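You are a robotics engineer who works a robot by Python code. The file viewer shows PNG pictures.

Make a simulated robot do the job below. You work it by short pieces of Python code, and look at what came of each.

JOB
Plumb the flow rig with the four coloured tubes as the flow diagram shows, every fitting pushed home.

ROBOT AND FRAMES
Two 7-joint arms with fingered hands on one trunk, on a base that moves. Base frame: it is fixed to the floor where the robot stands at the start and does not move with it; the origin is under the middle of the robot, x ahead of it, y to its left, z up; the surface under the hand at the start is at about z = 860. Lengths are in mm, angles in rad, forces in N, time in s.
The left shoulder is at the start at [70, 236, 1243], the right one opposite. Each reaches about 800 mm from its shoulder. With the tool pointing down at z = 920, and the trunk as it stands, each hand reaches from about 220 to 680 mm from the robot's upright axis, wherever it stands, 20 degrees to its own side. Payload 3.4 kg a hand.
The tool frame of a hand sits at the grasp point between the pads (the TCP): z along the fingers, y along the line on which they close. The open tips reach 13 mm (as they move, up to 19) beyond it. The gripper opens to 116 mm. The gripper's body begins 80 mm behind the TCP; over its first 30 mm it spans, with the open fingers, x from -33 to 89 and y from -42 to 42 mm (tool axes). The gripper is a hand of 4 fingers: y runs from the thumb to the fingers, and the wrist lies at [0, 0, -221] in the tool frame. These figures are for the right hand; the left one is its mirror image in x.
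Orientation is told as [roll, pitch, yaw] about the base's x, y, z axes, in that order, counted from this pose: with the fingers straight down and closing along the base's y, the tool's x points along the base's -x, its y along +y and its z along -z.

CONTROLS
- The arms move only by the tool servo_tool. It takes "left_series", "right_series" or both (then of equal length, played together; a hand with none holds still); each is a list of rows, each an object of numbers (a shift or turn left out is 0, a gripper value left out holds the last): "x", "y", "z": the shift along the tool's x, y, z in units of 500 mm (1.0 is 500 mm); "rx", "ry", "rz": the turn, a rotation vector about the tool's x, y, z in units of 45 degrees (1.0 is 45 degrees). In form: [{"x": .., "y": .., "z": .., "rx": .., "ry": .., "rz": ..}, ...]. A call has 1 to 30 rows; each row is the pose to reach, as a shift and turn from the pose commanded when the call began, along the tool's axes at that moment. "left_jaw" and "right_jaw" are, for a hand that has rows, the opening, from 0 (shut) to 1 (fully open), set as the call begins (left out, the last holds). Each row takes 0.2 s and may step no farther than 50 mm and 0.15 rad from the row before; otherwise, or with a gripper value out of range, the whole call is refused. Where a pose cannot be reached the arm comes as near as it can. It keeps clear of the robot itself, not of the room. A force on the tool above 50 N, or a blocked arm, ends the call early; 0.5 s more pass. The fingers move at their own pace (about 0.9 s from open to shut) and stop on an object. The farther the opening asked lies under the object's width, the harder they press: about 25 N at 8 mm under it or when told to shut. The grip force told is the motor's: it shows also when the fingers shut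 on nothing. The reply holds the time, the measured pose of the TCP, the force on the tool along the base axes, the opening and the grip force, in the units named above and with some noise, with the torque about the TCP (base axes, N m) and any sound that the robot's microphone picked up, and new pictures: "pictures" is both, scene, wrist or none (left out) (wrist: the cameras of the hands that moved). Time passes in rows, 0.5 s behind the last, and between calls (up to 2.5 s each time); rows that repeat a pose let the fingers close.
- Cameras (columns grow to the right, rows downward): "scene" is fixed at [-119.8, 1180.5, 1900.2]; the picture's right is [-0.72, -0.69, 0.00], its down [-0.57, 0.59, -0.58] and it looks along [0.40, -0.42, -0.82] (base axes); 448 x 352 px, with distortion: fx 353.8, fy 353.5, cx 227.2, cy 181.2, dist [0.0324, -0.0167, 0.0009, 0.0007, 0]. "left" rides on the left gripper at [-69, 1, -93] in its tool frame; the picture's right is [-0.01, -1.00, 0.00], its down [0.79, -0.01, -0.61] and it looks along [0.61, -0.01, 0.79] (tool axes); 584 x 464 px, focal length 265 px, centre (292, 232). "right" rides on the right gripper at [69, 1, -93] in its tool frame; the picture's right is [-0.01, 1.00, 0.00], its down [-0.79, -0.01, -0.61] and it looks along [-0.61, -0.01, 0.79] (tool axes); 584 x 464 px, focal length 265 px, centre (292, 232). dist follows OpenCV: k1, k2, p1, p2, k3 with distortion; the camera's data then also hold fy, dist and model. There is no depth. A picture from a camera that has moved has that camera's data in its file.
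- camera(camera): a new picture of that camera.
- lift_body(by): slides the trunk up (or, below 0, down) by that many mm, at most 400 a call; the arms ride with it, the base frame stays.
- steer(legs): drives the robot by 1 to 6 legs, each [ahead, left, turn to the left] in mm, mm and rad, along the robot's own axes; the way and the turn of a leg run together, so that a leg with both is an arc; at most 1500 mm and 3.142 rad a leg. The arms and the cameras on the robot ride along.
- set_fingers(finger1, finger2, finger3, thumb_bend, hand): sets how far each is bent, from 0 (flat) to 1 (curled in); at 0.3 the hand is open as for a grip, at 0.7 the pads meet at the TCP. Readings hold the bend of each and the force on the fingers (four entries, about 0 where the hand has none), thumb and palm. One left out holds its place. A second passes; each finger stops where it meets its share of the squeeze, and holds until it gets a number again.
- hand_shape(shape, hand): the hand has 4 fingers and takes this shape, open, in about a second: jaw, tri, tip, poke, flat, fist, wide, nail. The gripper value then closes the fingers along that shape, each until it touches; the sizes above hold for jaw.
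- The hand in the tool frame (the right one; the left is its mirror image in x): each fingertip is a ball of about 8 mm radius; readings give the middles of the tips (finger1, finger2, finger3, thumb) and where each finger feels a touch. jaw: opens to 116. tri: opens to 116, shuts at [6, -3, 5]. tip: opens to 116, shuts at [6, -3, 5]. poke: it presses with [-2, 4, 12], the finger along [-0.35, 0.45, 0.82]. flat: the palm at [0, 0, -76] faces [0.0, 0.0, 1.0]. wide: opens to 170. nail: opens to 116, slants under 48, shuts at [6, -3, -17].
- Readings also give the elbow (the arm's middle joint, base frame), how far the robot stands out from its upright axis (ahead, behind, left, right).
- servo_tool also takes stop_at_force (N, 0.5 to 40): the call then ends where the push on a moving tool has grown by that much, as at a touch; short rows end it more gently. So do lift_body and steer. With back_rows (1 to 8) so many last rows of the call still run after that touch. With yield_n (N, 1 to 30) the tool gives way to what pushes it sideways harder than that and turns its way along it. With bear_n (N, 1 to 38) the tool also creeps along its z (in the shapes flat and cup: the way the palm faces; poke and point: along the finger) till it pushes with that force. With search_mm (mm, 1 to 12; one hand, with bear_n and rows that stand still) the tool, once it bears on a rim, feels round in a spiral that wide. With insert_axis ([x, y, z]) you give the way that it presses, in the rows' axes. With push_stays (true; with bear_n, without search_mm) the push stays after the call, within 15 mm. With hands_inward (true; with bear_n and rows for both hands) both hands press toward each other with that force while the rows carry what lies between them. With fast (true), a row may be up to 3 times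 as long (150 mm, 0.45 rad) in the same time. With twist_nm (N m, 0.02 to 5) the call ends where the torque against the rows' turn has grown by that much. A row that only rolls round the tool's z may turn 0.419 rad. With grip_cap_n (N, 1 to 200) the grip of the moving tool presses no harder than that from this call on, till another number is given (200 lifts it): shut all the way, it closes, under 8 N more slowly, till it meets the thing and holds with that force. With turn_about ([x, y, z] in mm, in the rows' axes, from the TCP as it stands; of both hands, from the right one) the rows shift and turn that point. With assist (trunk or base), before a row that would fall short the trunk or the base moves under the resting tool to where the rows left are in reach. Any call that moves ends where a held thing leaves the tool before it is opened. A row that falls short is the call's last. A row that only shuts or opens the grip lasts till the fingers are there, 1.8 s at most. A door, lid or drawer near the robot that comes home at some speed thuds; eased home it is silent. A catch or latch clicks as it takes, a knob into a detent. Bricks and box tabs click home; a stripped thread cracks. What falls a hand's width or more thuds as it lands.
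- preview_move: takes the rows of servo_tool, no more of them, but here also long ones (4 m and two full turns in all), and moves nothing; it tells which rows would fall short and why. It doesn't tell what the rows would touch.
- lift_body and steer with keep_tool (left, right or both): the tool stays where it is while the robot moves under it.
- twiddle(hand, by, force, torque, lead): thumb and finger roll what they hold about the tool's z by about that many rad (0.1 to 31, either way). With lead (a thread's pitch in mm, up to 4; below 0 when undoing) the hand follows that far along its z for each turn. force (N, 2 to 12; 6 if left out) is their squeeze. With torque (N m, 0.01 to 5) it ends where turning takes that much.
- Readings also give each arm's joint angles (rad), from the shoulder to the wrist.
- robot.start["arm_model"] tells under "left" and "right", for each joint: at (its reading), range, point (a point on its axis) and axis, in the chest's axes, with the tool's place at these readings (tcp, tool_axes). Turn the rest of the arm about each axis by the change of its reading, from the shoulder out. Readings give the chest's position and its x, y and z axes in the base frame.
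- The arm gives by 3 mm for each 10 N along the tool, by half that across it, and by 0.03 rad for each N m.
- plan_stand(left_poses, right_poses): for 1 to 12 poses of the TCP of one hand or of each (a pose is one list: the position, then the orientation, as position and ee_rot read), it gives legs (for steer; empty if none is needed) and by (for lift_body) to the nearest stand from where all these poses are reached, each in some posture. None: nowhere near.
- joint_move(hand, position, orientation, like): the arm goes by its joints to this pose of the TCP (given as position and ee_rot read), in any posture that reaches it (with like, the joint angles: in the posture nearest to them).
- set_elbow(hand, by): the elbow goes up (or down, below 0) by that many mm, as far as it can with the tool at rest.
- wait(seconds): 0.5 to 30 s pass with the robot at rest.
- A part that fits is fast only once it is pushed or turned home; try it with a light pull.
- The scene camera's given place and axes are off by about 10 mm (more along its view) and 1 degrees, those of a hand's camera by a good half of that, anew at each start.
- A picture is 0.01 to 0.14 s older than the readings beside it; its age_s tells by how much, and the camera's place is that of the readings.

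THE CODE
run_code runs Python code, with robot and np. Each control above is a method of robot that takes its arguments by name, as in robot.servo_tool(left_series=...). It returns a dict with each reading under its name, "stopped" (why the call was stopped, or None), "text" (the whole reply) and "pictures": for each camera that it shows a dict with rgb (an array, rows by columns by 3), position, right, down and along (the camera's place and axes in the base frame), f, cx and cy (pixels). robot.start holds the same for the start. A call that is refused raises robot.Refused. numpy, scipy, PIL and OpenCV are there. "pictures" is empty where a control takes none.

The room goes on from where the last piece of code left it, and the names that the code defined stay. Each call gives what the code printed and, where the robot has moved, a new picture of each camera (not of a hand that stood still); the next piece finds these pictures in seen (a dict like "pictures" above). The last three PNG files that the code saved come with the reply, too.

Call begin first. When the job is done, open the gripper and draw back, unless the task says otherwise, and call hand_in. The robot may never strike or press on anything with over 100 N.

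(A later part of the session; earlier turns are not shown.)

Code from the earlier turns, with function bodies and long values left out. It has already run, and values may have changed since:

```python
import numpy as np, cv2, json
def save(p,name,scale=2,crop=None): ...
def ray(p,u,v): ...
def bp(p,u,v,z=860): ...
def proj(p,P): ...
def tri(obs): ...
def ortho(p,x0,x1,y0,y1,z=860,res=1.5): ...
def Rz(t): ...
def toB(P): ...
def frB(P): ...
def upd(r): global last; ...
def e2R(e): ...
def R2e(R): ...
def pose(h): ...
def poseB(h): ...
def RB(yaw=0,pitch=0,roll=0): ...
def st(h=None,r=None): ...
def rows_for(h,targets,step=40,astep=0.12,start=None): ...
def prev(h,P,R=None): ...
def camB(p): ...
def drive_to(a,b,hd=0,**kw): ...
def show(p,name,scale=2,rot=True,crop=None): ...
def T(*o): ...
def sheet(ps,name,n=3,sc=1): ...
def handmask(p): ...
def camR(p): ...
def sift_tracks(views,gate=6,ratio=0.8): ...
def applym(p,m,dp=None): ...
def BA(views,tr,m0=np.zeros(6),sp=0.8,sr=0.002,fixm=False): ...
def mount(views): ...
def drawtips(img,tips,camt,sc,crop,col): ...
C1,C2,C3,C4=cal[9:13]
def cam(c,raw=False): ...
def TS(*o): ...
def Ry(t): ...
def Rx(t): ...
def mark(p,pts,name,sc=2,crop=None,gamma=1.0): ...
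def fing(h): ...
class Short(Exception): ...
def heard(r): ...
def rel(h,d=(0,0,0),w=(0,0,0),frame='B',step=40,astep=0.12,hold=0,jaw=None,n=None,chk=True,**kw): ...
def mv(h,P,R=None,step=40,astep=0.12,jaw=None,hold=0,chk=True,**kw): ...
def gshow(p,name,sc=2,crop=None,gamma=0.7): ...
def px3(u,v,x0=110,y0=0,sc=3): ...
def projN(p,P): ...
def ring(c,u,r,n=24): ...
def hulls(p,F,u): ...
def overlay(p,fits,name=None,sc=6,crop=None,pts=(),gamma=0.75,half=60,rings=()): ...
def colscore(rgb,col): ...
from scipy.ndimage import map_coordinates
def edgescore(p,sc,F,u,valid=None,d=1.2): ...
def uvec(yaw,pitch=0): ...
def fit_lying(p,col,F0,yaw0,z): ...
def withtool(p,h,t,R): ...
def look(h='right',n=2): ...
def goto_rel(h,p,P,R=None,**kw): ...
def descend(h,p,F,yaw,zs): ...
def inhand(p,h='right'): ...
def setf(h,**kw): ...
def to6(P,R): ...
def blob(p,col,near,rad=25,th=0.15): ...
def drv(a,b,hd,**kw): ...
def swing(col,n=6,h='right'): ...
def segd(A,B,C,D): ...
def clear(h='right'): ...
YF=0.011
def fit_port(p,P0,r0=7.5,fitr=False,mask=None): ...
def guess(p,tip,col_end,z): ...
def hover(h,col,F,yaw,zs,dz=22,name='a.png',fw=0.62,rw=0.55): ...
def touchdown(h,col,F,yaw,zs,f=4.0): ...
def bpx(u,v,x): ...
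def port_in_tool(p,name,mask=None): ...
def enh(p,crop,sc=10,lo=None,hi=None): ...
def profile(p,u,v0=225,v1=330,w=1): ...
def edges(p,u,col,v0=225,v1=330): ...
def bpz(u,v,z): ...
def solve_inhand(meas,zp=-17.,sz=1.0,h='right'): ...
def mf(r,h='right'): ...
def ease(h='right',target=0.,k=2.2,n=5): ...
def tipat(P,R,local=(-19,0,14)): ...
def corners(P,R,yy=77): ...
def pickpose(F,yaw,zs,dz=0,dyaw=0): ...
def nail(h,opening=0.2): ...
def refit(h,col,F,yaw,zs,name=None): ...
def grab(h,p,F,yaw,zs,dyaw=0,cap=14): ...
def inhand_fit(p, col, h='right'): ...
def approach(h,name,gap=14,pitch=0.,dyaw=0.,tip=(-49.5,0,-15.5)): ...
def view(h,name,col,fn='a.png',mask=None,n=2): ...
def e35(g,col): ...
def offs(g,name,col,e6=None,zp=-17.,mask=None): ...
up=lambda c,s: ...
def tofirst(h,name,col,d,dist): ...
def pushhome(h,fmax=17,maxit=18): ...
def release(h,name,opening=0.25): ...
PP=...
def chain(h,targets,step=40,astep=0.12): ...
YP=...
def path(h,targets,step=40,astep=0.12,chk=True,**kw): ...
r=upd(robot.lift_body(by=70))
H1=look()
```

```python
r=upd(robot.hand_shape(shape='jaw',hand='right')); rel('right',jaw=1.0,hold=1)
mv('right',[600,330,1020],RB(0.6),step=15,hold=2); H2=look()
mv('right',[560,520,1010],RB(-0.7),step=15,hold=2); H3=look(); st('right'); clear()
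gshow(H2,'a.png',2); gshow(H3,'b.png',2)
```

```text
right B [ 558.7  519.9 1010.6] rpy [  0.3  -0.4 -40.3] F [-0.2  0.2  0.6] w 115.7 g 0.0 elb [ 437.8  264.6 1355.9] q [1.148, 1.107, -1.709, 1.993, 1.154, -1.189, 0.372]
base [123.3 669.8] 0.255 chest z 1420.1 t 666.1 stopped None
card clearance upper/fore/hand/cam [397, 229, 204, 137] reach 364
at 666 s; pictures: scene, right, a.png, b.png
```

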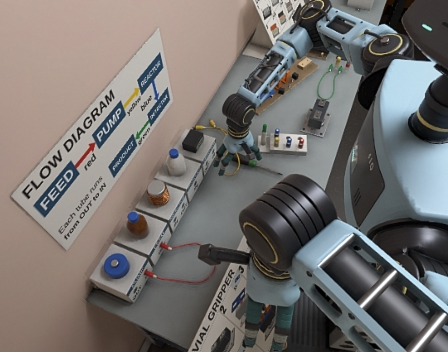

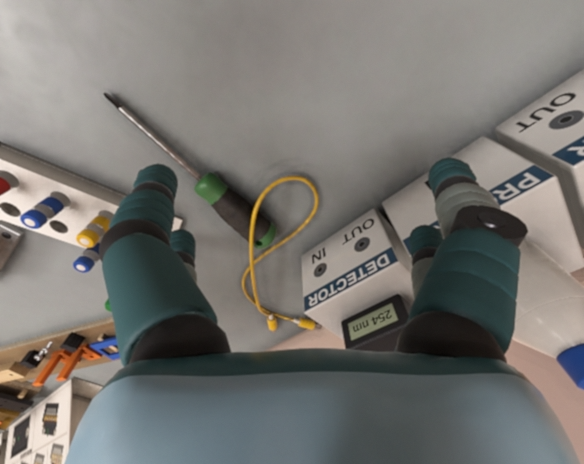

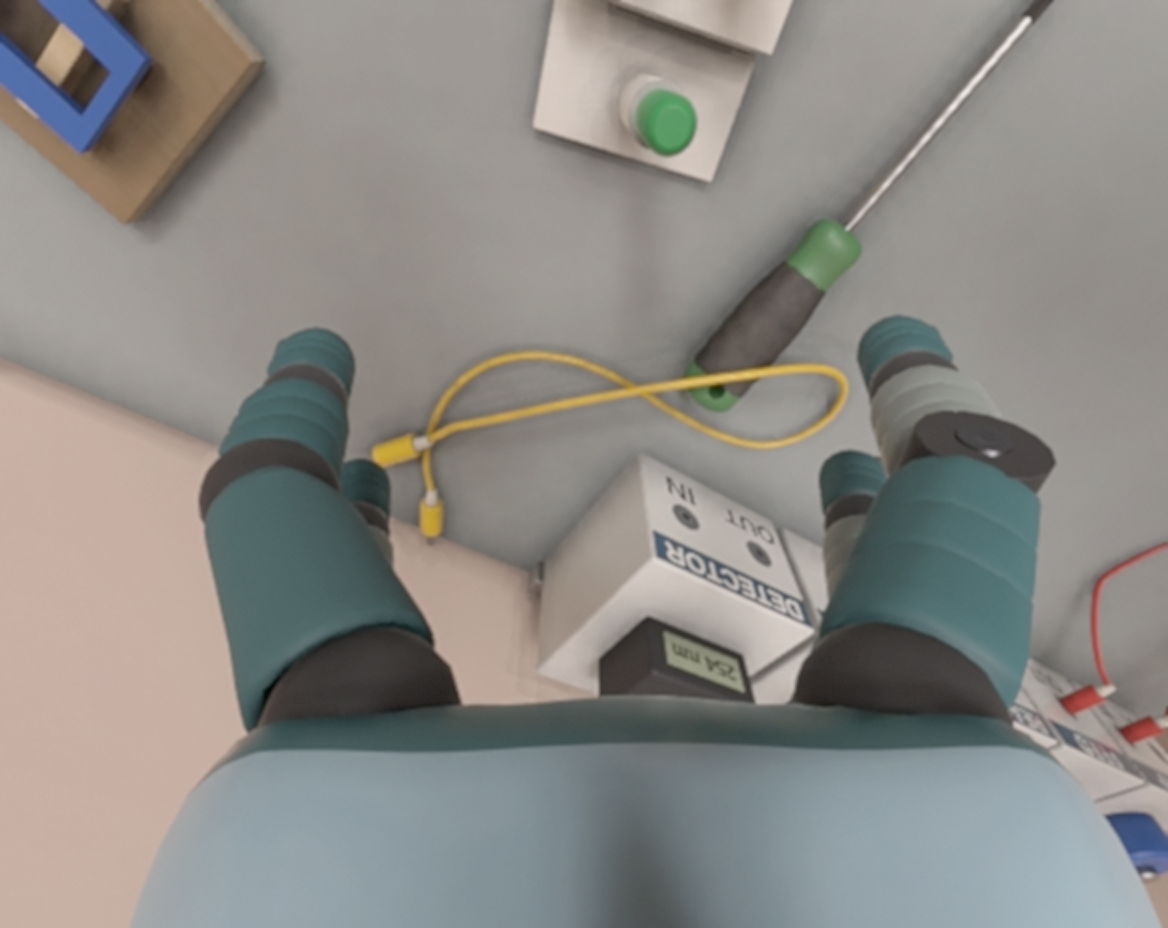

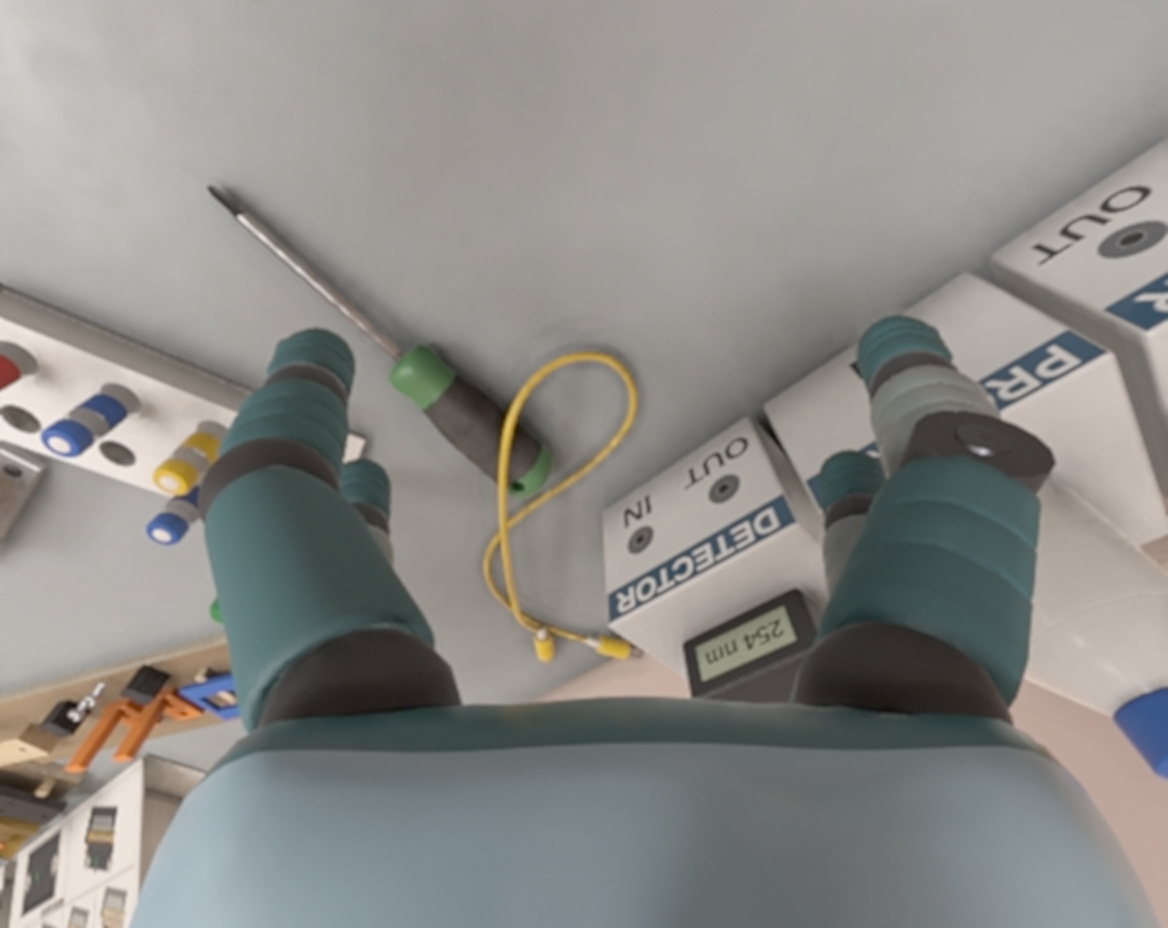

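```python
from scipy.ndimage import distance_transform_edt
def tube3d(p,pts,others,col,th=0.12,zr=(858,930),n=3):
    D=[]
    for q in others:
        sc=cv2.GaussianBlur(colscore(q['rgb'],col),(0,0),1.0); D.append(sc)
    pts=np.array(pts,float); out=[]
    for a,b in zip(pts[:-1],pts[1:]):
        for t in np.arange(n)/n:
            uv=a+(b-a)*t; zs=np.arange(*zr,0.5); X=np.array([bp(p,*uv,z) for z in zs])
            S=sum(map_coordinates(d,projN(q,X)[:,::-1].T-.5,order=1) for d,q in zip(D,others))
            out.append(X[S.argmax()])
    return np.array(out)
pts=np.array([(490,360),(540,290),(580,245),(640,183),(690,135),(720,115),(745,110),(768,125),(780,160),(770,195),(740,226),(680,240),(600,242),(540,251),(495,285),(483,330)])/2
TY=tube3d(H1,pts,[H2,H3],'yellow',n=1); print(TY)
print('sd',tri([(H1,324,96),(H2,358.5,196),(H3,259,243.5)]), 'tip',tri([(H2,524,0),(H3,105,94)]), 'orig hole',T((C3,647,250),(C4,637,352)))
```

```text
[[730.  306.8 870. ]
 [673.4 347.9 887. ]
 [645.4 374.  890. ]
 [612.1 408.4 891.5]
 [589.5 434.6 888.5]
 [580.7 450.  887. ]
 [579.  464.5 881. ]
 [586.9 481.6 870. ]
 [605.1 494.  864. ]
 [624.1 492.  863.5]
 [643.2 477.9 858. ]
 [651.2 439.6 858.5]
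 [651.5 387.  860. ]
 [656.5 347.3 860.5]
 [678.7 314.9 860. ]]
sd (array([617.6, 412.9, 890. ]), [0.8, 0.9, 0.2]) tip (array([431.4, 418.1, 864.4]), [2.7, 2.7]) orig hole (array([616.7, 411.8, 890.9]), [0.2, 0.2])
at 666 s; pictures: none, as the robot has not moved
```

```python
Rh=RB(np.radians(-68))
def hookpose(X,R,local=(-19,0,5)): return np.array(X,float)-R@np.array(local,float)
mv('right',hookpose([581,453,960],Rh),Rh,step=15,jaw=0.2,hold=3); 
mv('right',hookpose([581,453,905],Rh),Rh,step=8,stop_at_force=3,hold=1); s1=look(n=1)
mv('right',hookpose([581,453,873],Rh),Rh,step=4,stop_at_force=2,hold=1); st('right'); fing('right'); s2=look(n=1)
sheet([s1,s2],'a.png',2,1.5)
```

```text
right B [574.8 470.2 878.6] rpy [  0.2   0.1 -68.4] F [-0.3  0.8 -0.1] w 21.8 g 0.1 elb [ 440.1  291.9 1309.4] q [0.922, 0.963, -1.77, 1.543, 1.119, -0.852, 0.668]
base [123.3 669.8] 0.255 chest z 1421.0 t 673.1 stopped None
tips [[18.8, 19.9, 5.4], [-19.7, 20.3, 4.9], [-18.7, -20.5, 5.4], [18.3, -19.0, 5.2]] ff [0.1, 0.1, 0.0, 0.1, 0.0, 0.1] bend [0.62, 0.62, 0.62, 0.63] T [-0.01, -0.03, 0.01]
at 673 s; pictures: scene, right, a.png
```

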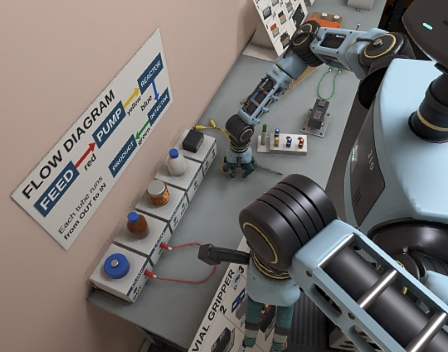

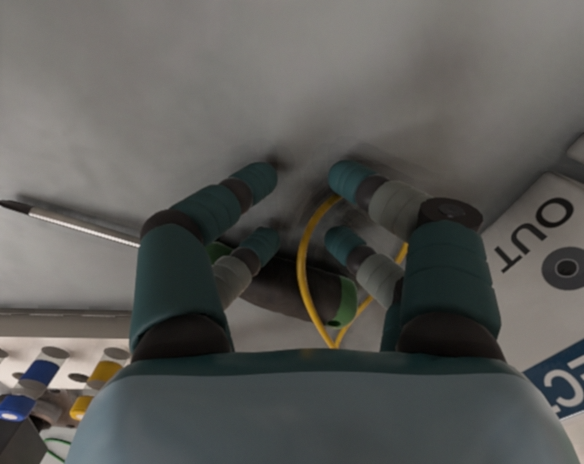

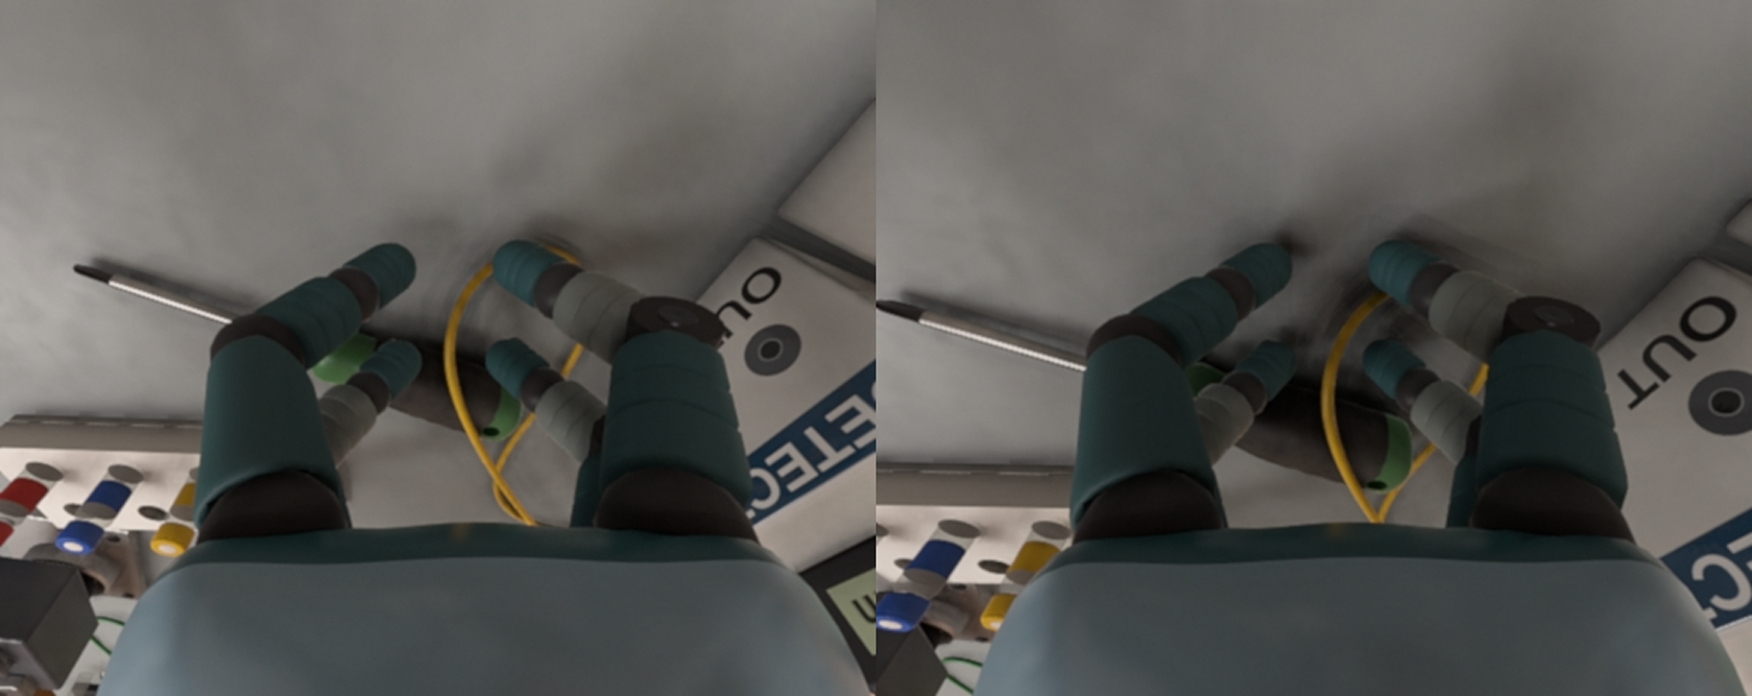

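```python
rel('right',(0,0,-1.5),n=1); rel('right',jaw=0.0,hold=4,grip_cap_n=5); fing('right'); s1=look(n=1)
rel('right',(10,-8,40),step=5,stop_at_force=3); s2=look(n=1)
rel('right',(45,-50,90),step=10); s3=look(n=1); fing('right')
sheet([s1,s2,s3],'a.png',3,1)
```

```text
tips [[18.7, 6.0, 5.3], [-18.8, 4.9, 5.7], [-19.2, -6.6, 4.9], [19.0, -5.6, 5.4]] ff [0.0, 0.0, 0.0, 0.1, 0.0, 0.0] bend [0.71, 0.71, 0.7, 0.7] T [0.01, 0.02, -0.01]
tips [[18.7, 6.0, 5.3], [-18.8, 4.9, 5.7], [-19.2, -6.6, 4.9], [19.0, -5.6, 5.4]] ff [0.1, 0.0, 0.1, 0.1, 0.1, 0.0] bend [0.71, 0.71, 0.7, 0.7] T [0.02, -0.02, 0.02]
at 681 s; pictures: scene, right, a.png
```

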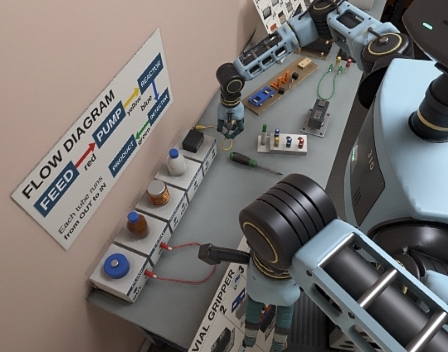

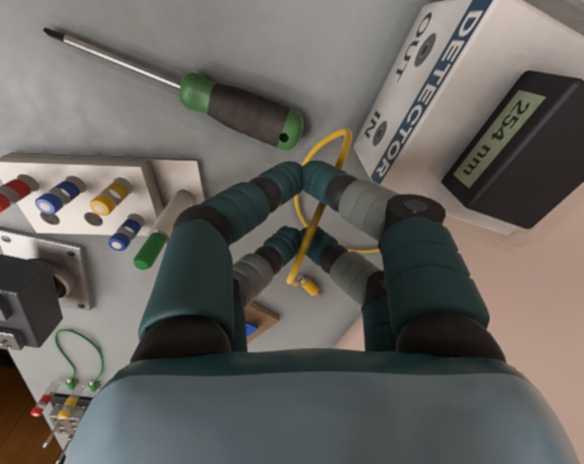

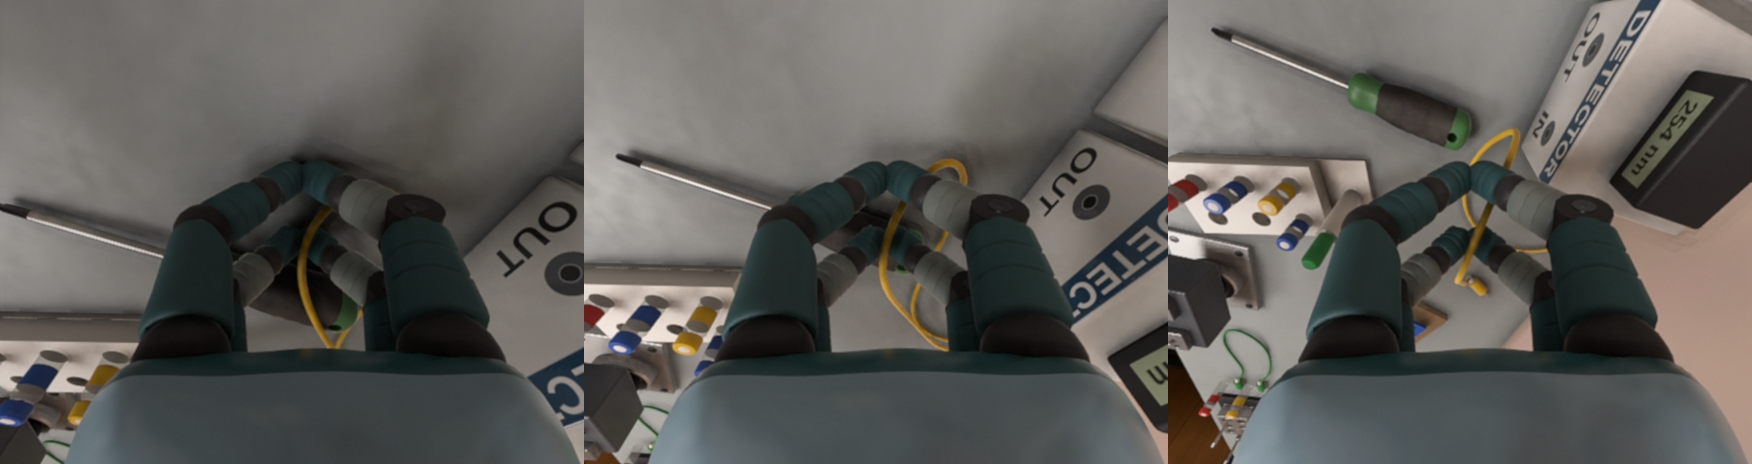

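```python
mv('right',[700,350,1100],step=10); s1=look(n=1)
mv('right',[725,335,1230],step=10); s2=look(n=1); st('right')
sheet([s1,s2],'a.png',2,1.5); show(cam('scene'),'b.png',6,False,(170,30,310,190))
```

```text
right B [ 727.   334.7 1231.3] rpy [  0.3  -0.2 -68.4] F [-0.6 -0.7  0.1] w 0.0 g 4.7 elb [ 433.3  250.3 1422.2] q [1.506, 1.211, -1.381, 1.344, 1.515, -1.682, 0.005]
base [123.3 669.8] 0.255 chest z 1422.2 t 688.4 stopped None
at 691 s; pictures: scene, right, a.png, b.png
```

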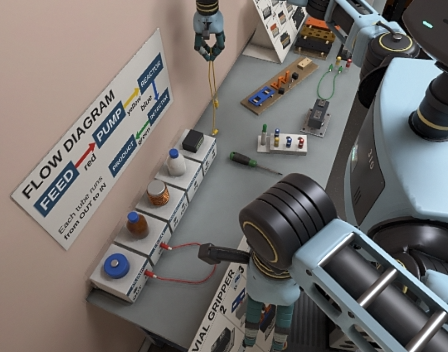

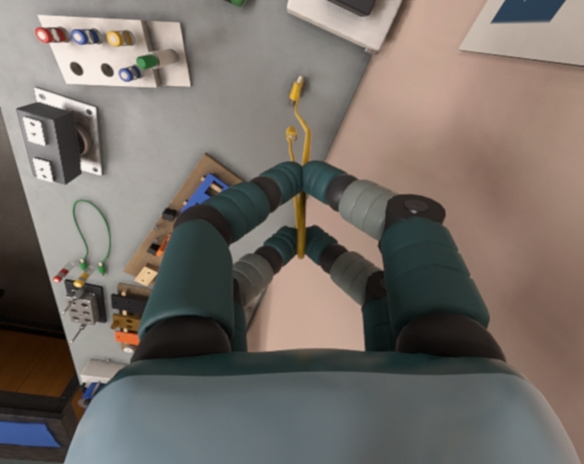

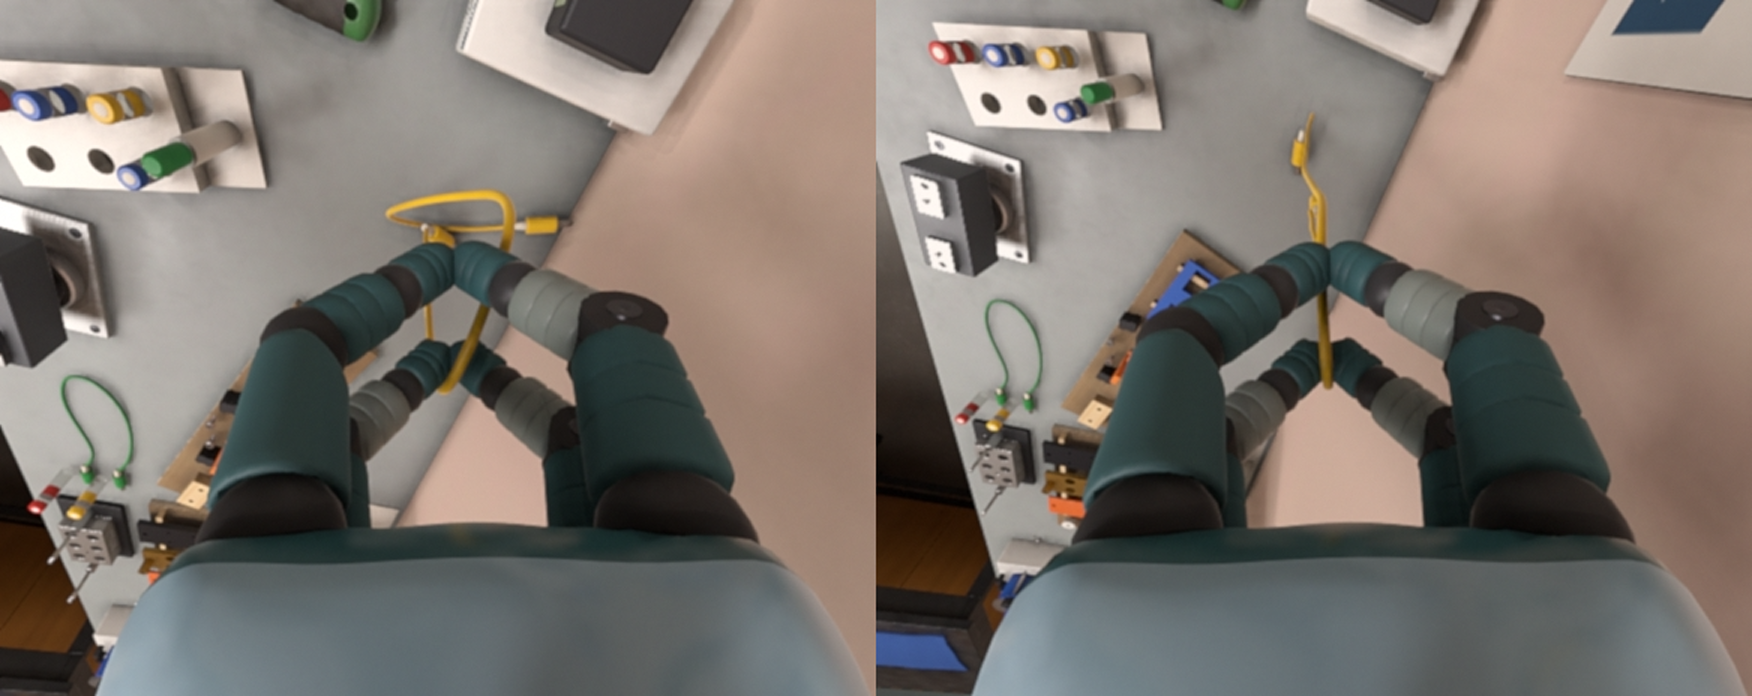

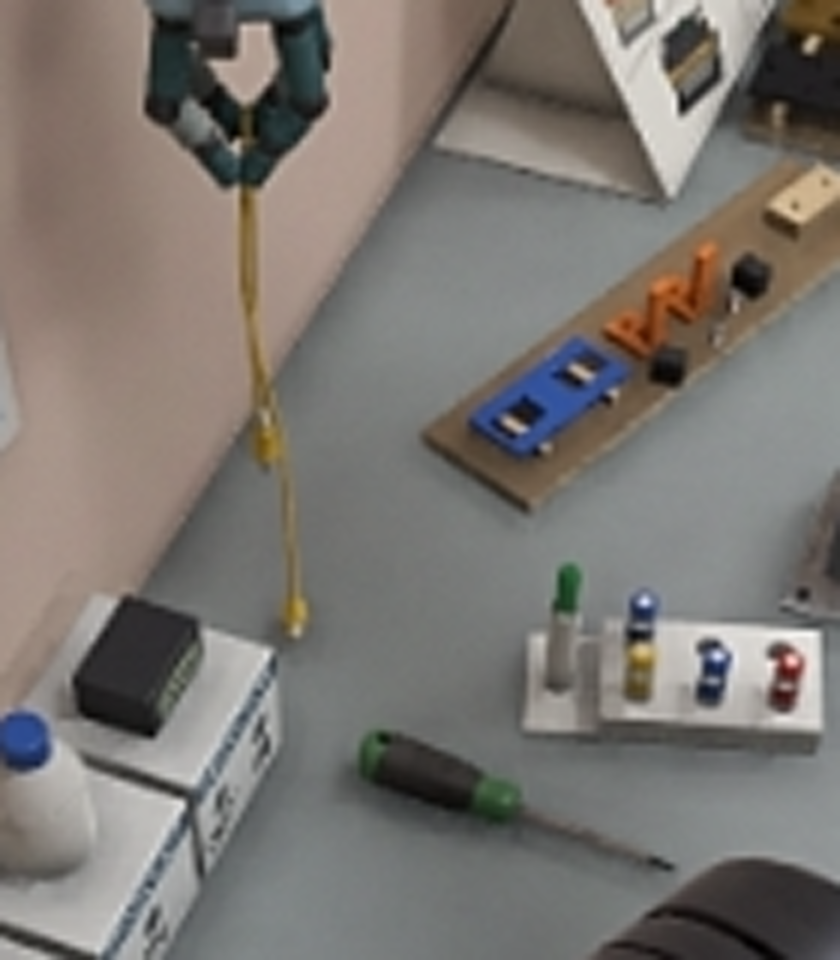

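```python
chain('right',[([715,335,1345],Rh),([625,375,1345],Rh),([570,570,1335],Rh)])
mv('right',[715,335,1345],step=8); upd(robot.wait(seconds=2))
mv('right',[620,375,1345],step=7); mv('right',[575,570,1335],step=7); st('right'); clear()
upd(robot.wait(seconds=3)); s1=look(n=1); Sc=cam('scene'); gshow(s1,'a.png',2); show(Sc,'b.png',5,False,(140,40,320,240))
```

```text
12 every row is in reach
right B [ 573.2  568.8 1335.5] rpy [  0.3  -0.2 -68.4] F [ 1.1 -0.1 -0.5] w 0.0 g 4.5 elb [ 471.9  300.3 1456.6] q [1.775, 0.967, -1.349, 1.976, 1.833, -1.878, 0.937]
base [123.3 669.8] 0.255 chest z 1417.5 t 710.2 stopped None
card clearance upper/fore/hand/cam [395, 456, 280, 332] reach 365
at 715 s; pictures: scene, right, a.png, b.png
```

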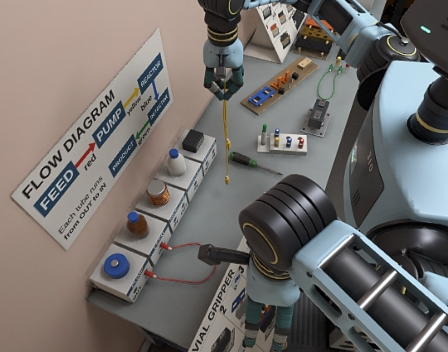

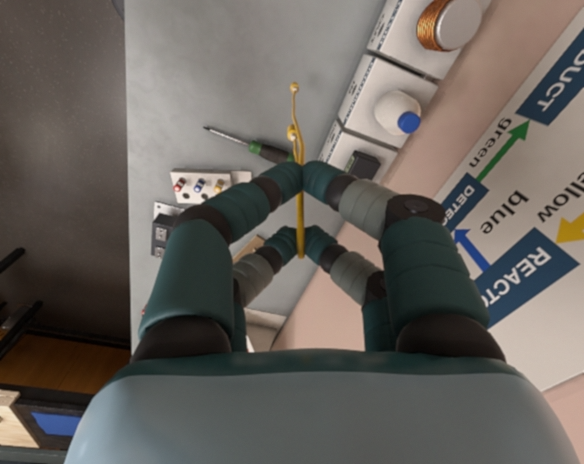

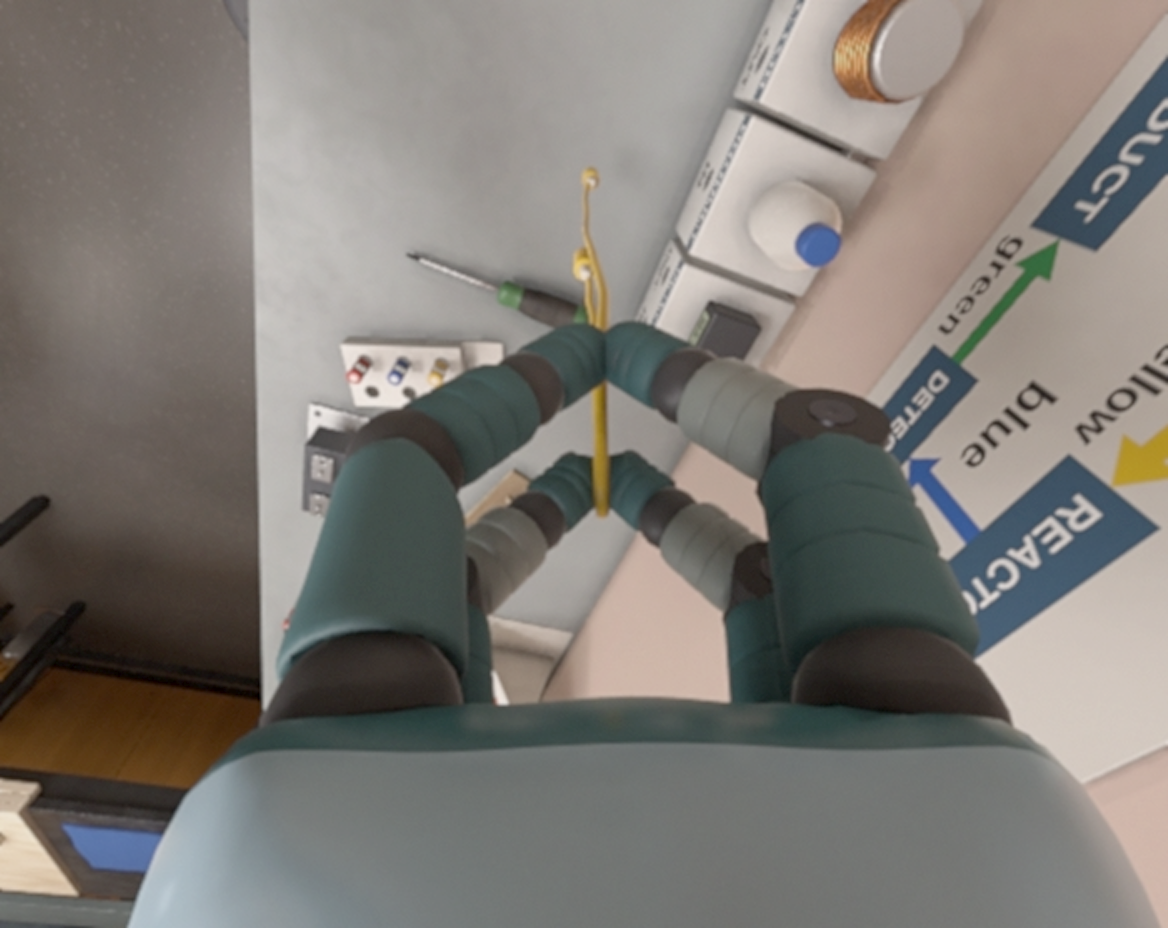

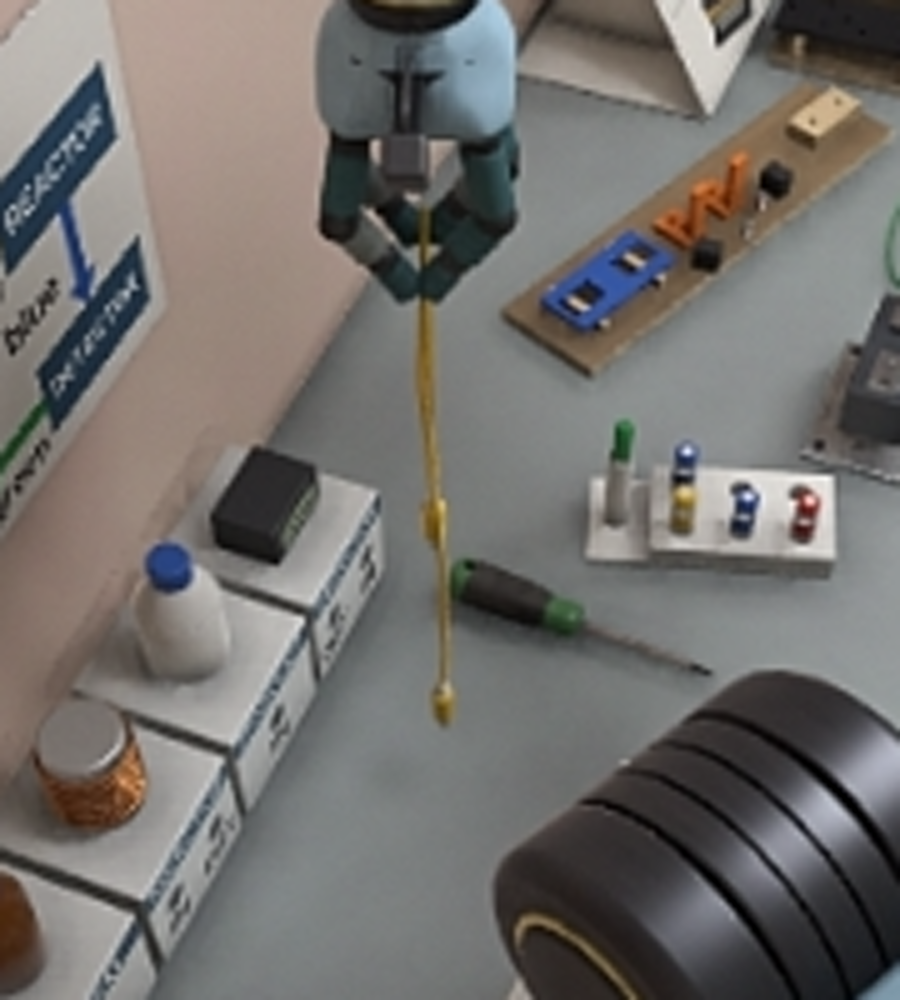

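```python
import inspect
print(st('right'))
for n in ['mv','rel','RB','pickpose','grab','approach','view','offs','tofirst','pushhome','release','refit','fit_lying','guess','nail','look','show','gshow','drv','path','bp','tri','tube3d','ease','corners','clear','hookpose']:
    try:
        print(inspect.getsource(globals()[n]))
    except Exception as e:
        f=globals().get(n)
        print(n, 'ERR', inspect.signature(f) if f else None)
```

```text
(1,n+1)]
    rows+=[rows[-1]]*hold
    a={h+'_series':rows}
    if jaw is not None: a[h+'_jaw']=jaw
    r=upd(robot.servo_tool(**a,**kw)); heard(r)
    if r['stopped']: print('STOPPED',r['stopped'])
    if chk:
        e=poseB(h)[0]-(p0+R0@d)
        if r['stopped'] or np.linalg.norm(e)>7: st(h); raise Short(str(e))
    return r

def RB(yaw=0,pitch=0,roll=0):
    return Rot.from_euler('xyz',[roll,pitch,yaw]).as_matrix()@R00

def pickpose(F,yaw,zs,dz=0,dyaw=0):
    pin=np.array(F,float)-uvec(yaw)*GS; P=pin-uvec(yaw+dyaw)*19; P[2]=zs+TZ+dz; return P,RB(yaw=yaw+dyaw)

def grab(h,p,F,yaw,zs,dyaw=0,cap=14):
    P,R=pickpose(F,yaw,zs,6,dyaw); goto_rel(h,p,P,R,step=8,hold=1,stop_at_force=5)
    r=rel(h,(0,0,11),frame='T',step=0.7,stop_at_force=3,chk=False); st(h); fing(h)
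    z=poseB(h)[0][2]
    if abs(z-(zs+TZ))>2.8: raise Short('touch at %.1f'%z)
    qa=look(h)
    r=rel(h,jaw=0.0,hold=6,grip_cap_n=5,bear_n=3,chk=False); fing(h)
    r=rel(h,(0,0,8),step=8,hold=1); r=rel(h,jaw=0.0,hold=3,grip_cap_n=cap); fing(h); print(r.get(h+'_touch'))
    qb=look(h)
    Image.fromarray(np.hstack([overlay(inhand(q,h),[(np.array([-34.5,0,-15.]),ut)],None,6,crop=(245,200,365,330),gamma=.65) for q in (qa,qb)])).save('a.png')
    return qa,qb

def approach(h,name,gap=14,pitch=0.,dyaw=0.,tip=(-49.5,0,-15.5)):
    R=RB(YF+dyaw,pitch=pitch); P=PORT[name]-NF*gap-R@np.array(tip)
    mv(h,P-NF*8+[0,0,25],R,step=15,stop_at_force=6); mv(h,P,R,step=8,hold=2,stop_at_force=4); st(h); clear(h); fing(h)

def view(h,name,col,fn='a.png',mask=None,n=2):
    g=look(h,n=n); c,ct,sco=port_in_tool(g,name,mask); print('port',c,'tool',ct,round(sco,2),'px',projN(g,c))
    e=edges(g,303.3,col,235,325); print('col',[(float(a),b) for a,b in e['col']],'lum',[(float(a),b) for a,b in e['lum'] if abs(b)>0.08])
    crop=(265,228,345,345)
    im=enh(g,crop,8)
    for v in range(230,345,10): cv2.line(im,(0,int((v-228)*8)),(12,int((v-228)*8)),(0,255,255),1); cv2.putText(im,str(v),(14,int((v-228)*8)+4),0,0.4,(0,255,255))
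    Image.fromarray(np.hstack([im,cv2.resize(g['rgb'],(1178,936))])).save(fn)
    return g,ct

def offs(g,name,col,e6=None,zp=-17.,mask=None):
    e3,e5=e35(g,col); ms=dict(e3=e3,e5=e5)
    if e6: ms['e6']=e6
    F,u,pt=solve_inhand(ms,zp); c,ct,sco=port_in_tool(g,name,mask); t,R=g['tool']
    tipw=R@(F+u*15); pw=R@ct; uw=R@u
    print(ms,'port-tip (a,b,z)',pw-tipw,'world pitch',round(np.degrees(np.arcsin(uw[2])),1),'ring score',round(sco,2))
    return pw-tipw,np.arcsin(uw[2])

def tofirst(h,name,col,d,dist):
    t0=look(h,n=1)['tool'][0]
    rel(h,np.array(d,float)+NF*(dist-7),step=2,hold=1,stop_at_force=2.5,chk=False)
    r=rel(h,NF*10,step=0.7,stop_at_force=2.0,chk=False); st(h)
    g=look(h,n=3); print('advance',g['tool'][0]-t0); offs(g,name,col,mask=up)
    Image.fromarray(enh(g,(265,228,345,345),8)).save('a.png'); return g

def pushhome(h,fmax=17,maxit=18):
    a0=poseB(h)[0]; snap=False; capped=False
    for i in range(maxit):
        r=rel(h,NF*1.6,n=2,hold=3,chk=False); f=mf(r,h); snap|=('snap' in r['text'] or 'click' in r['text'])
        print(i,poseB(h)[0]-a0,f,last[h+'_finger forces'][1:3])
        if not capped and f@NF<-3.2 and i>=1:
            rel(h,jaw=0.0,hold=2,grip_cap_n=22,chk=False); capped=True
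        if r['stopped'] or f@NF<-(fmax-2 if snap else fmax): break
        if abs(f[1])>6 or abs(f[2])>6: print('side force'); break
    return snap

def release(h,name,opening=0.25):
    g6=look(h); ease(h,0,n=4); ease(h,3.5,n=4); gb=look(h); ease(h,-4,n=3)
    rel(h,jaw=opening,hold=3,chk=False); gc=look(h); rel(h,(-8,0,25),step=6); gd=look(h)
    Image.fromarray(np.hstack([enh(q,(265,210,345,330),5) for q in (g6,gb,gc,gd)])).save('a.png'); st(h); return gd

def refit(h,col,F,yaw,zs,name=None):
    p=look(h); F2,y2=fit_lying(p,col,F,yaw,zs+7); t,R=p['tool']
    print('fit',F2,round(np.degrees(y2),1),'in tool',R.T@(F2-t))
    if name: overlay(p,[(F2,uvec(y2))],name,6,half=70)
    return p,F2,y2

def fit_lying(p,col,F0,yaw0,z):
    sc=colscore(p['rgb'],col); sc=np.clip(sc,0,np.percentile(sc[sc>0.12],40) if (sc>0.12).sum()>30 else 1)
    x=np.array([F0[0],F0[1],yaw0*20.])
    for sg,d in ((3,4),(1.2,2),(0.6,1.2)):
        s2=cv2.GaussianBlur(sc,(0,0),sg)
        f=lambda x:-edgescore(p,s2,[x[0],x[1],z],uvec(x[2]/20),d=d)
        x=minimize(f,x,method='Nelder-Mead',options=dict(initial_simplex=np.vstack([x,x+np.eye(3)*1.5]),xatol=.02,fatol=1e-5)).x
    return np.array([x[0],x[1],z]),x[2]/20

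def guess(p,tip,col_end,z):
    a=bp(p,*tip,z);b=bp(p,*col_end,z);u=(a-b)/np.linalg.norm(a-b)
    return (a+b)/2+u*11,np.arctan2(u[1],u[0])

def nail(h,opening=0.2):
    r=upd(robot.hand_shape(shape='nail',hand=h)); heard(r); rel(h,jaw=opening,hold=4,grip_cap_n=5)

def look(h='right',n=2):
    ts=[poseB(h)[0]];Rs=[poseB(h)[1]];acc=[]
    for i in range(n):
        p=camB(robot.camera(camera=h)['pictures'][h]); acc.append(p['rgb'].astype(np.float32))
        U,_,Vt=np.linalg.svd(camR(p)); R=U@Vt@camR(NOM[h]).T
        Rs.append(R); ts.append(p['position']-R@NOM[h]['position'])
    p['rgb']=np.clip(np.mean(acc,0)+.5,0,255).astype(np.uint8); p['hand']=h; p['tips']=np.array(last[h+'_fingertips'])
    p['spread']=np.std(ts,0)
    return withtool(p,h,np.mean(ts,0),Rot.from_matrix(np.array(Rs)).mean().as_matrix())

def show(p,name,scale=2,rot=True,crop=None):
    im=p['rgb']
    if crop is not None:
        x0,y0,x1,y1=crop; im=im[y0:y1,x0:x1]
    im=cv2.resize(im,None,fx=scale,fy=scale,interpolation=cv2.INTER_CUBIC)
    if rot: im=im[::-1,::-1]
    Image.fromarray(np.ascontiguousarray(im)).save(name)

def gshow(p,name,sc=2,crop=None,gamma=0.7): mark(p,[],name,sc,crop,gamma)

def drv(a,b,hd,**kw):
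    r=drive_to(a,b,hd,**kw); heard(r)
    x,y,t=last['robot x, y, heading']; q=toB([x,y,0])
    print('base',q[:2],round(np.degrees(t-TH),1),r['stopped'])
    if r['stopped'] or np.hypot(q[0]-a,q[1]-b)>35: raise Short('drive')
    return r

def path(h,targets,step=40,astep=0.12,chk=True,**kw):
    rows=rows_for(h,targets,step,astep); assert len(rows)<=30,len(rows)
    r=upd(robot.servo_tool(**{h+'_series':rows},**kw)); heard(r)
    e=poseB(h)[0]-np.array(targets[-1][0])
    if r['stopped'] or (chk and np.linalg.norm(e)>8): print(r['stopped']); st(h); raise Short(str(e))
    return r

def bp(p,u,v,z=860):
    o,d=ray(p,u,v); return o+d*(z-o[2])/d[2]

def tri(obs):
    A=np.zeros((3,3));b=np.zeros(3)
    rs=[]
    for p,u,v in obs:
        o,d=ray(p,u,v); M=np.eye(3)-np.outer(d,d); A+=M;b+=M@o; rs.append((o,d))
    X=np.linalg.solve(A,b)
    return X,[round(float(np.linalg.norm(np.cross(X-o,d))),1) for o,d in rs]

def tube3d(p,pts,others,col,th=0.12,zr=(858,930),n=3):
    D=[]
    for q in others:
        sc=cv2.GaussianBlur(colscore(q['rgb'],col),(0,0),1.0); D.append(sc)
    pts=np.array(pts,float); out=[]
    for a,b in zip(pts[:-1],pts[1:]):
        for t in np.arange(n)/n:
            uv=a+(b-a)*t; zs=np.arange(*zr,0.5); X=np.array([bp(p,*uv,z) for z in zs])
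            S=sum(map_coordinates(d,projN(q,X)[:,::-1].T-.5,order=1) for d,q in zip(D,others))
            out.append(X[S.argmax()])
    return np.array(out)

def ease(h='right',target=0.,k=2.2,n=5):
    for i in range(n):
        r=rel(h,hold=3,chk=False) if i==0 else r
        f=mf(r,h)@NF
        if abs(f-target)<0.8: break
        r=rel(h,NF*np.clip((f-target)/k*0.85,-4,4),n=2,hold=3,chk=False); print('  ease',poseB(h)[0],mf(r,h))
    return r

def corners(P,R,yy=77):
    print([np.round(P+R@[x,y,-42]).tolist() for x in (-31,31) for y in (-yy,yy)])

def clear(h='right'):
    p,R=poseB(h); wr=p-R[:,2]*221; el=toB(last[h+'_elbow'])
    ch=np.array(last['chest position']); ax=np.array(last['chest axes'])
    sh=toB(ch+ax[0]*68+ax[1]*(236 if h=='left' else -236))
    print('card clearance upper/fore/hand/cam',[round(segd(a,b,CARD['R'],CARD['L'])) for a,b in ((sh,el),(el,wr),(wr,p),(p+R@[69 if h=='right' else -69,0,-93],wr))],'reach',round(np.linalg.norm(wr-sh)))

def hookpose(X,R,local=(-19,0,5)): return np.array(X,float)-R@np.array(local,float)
at 715 s; pictures: none, as the robot has not moved
```

```python
st('right')
s=cam('scene'); gshow(s,'a.png',3)
p=look('right'); gshow(p,'b.png',2)
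q=cam('left'); gshow(q,'c.png',2)
```

```text
right B [ 573.4  568.6 1335.4] rpy [  0.3  -0.2 -68.4] F [ 0.  -0.4 -1.3] w 0.0 g 4.9 elb [ 471.9  300.3 1456.6] q [1.775, 0.969, -1.349, 1.976, 1.833, -1.878, 0.937]
base [123.3 669.8] 0.255 chest z 1417.5 t 713.5 stopped None
at 715 s; pictures: a.png, b.png, c.png
```

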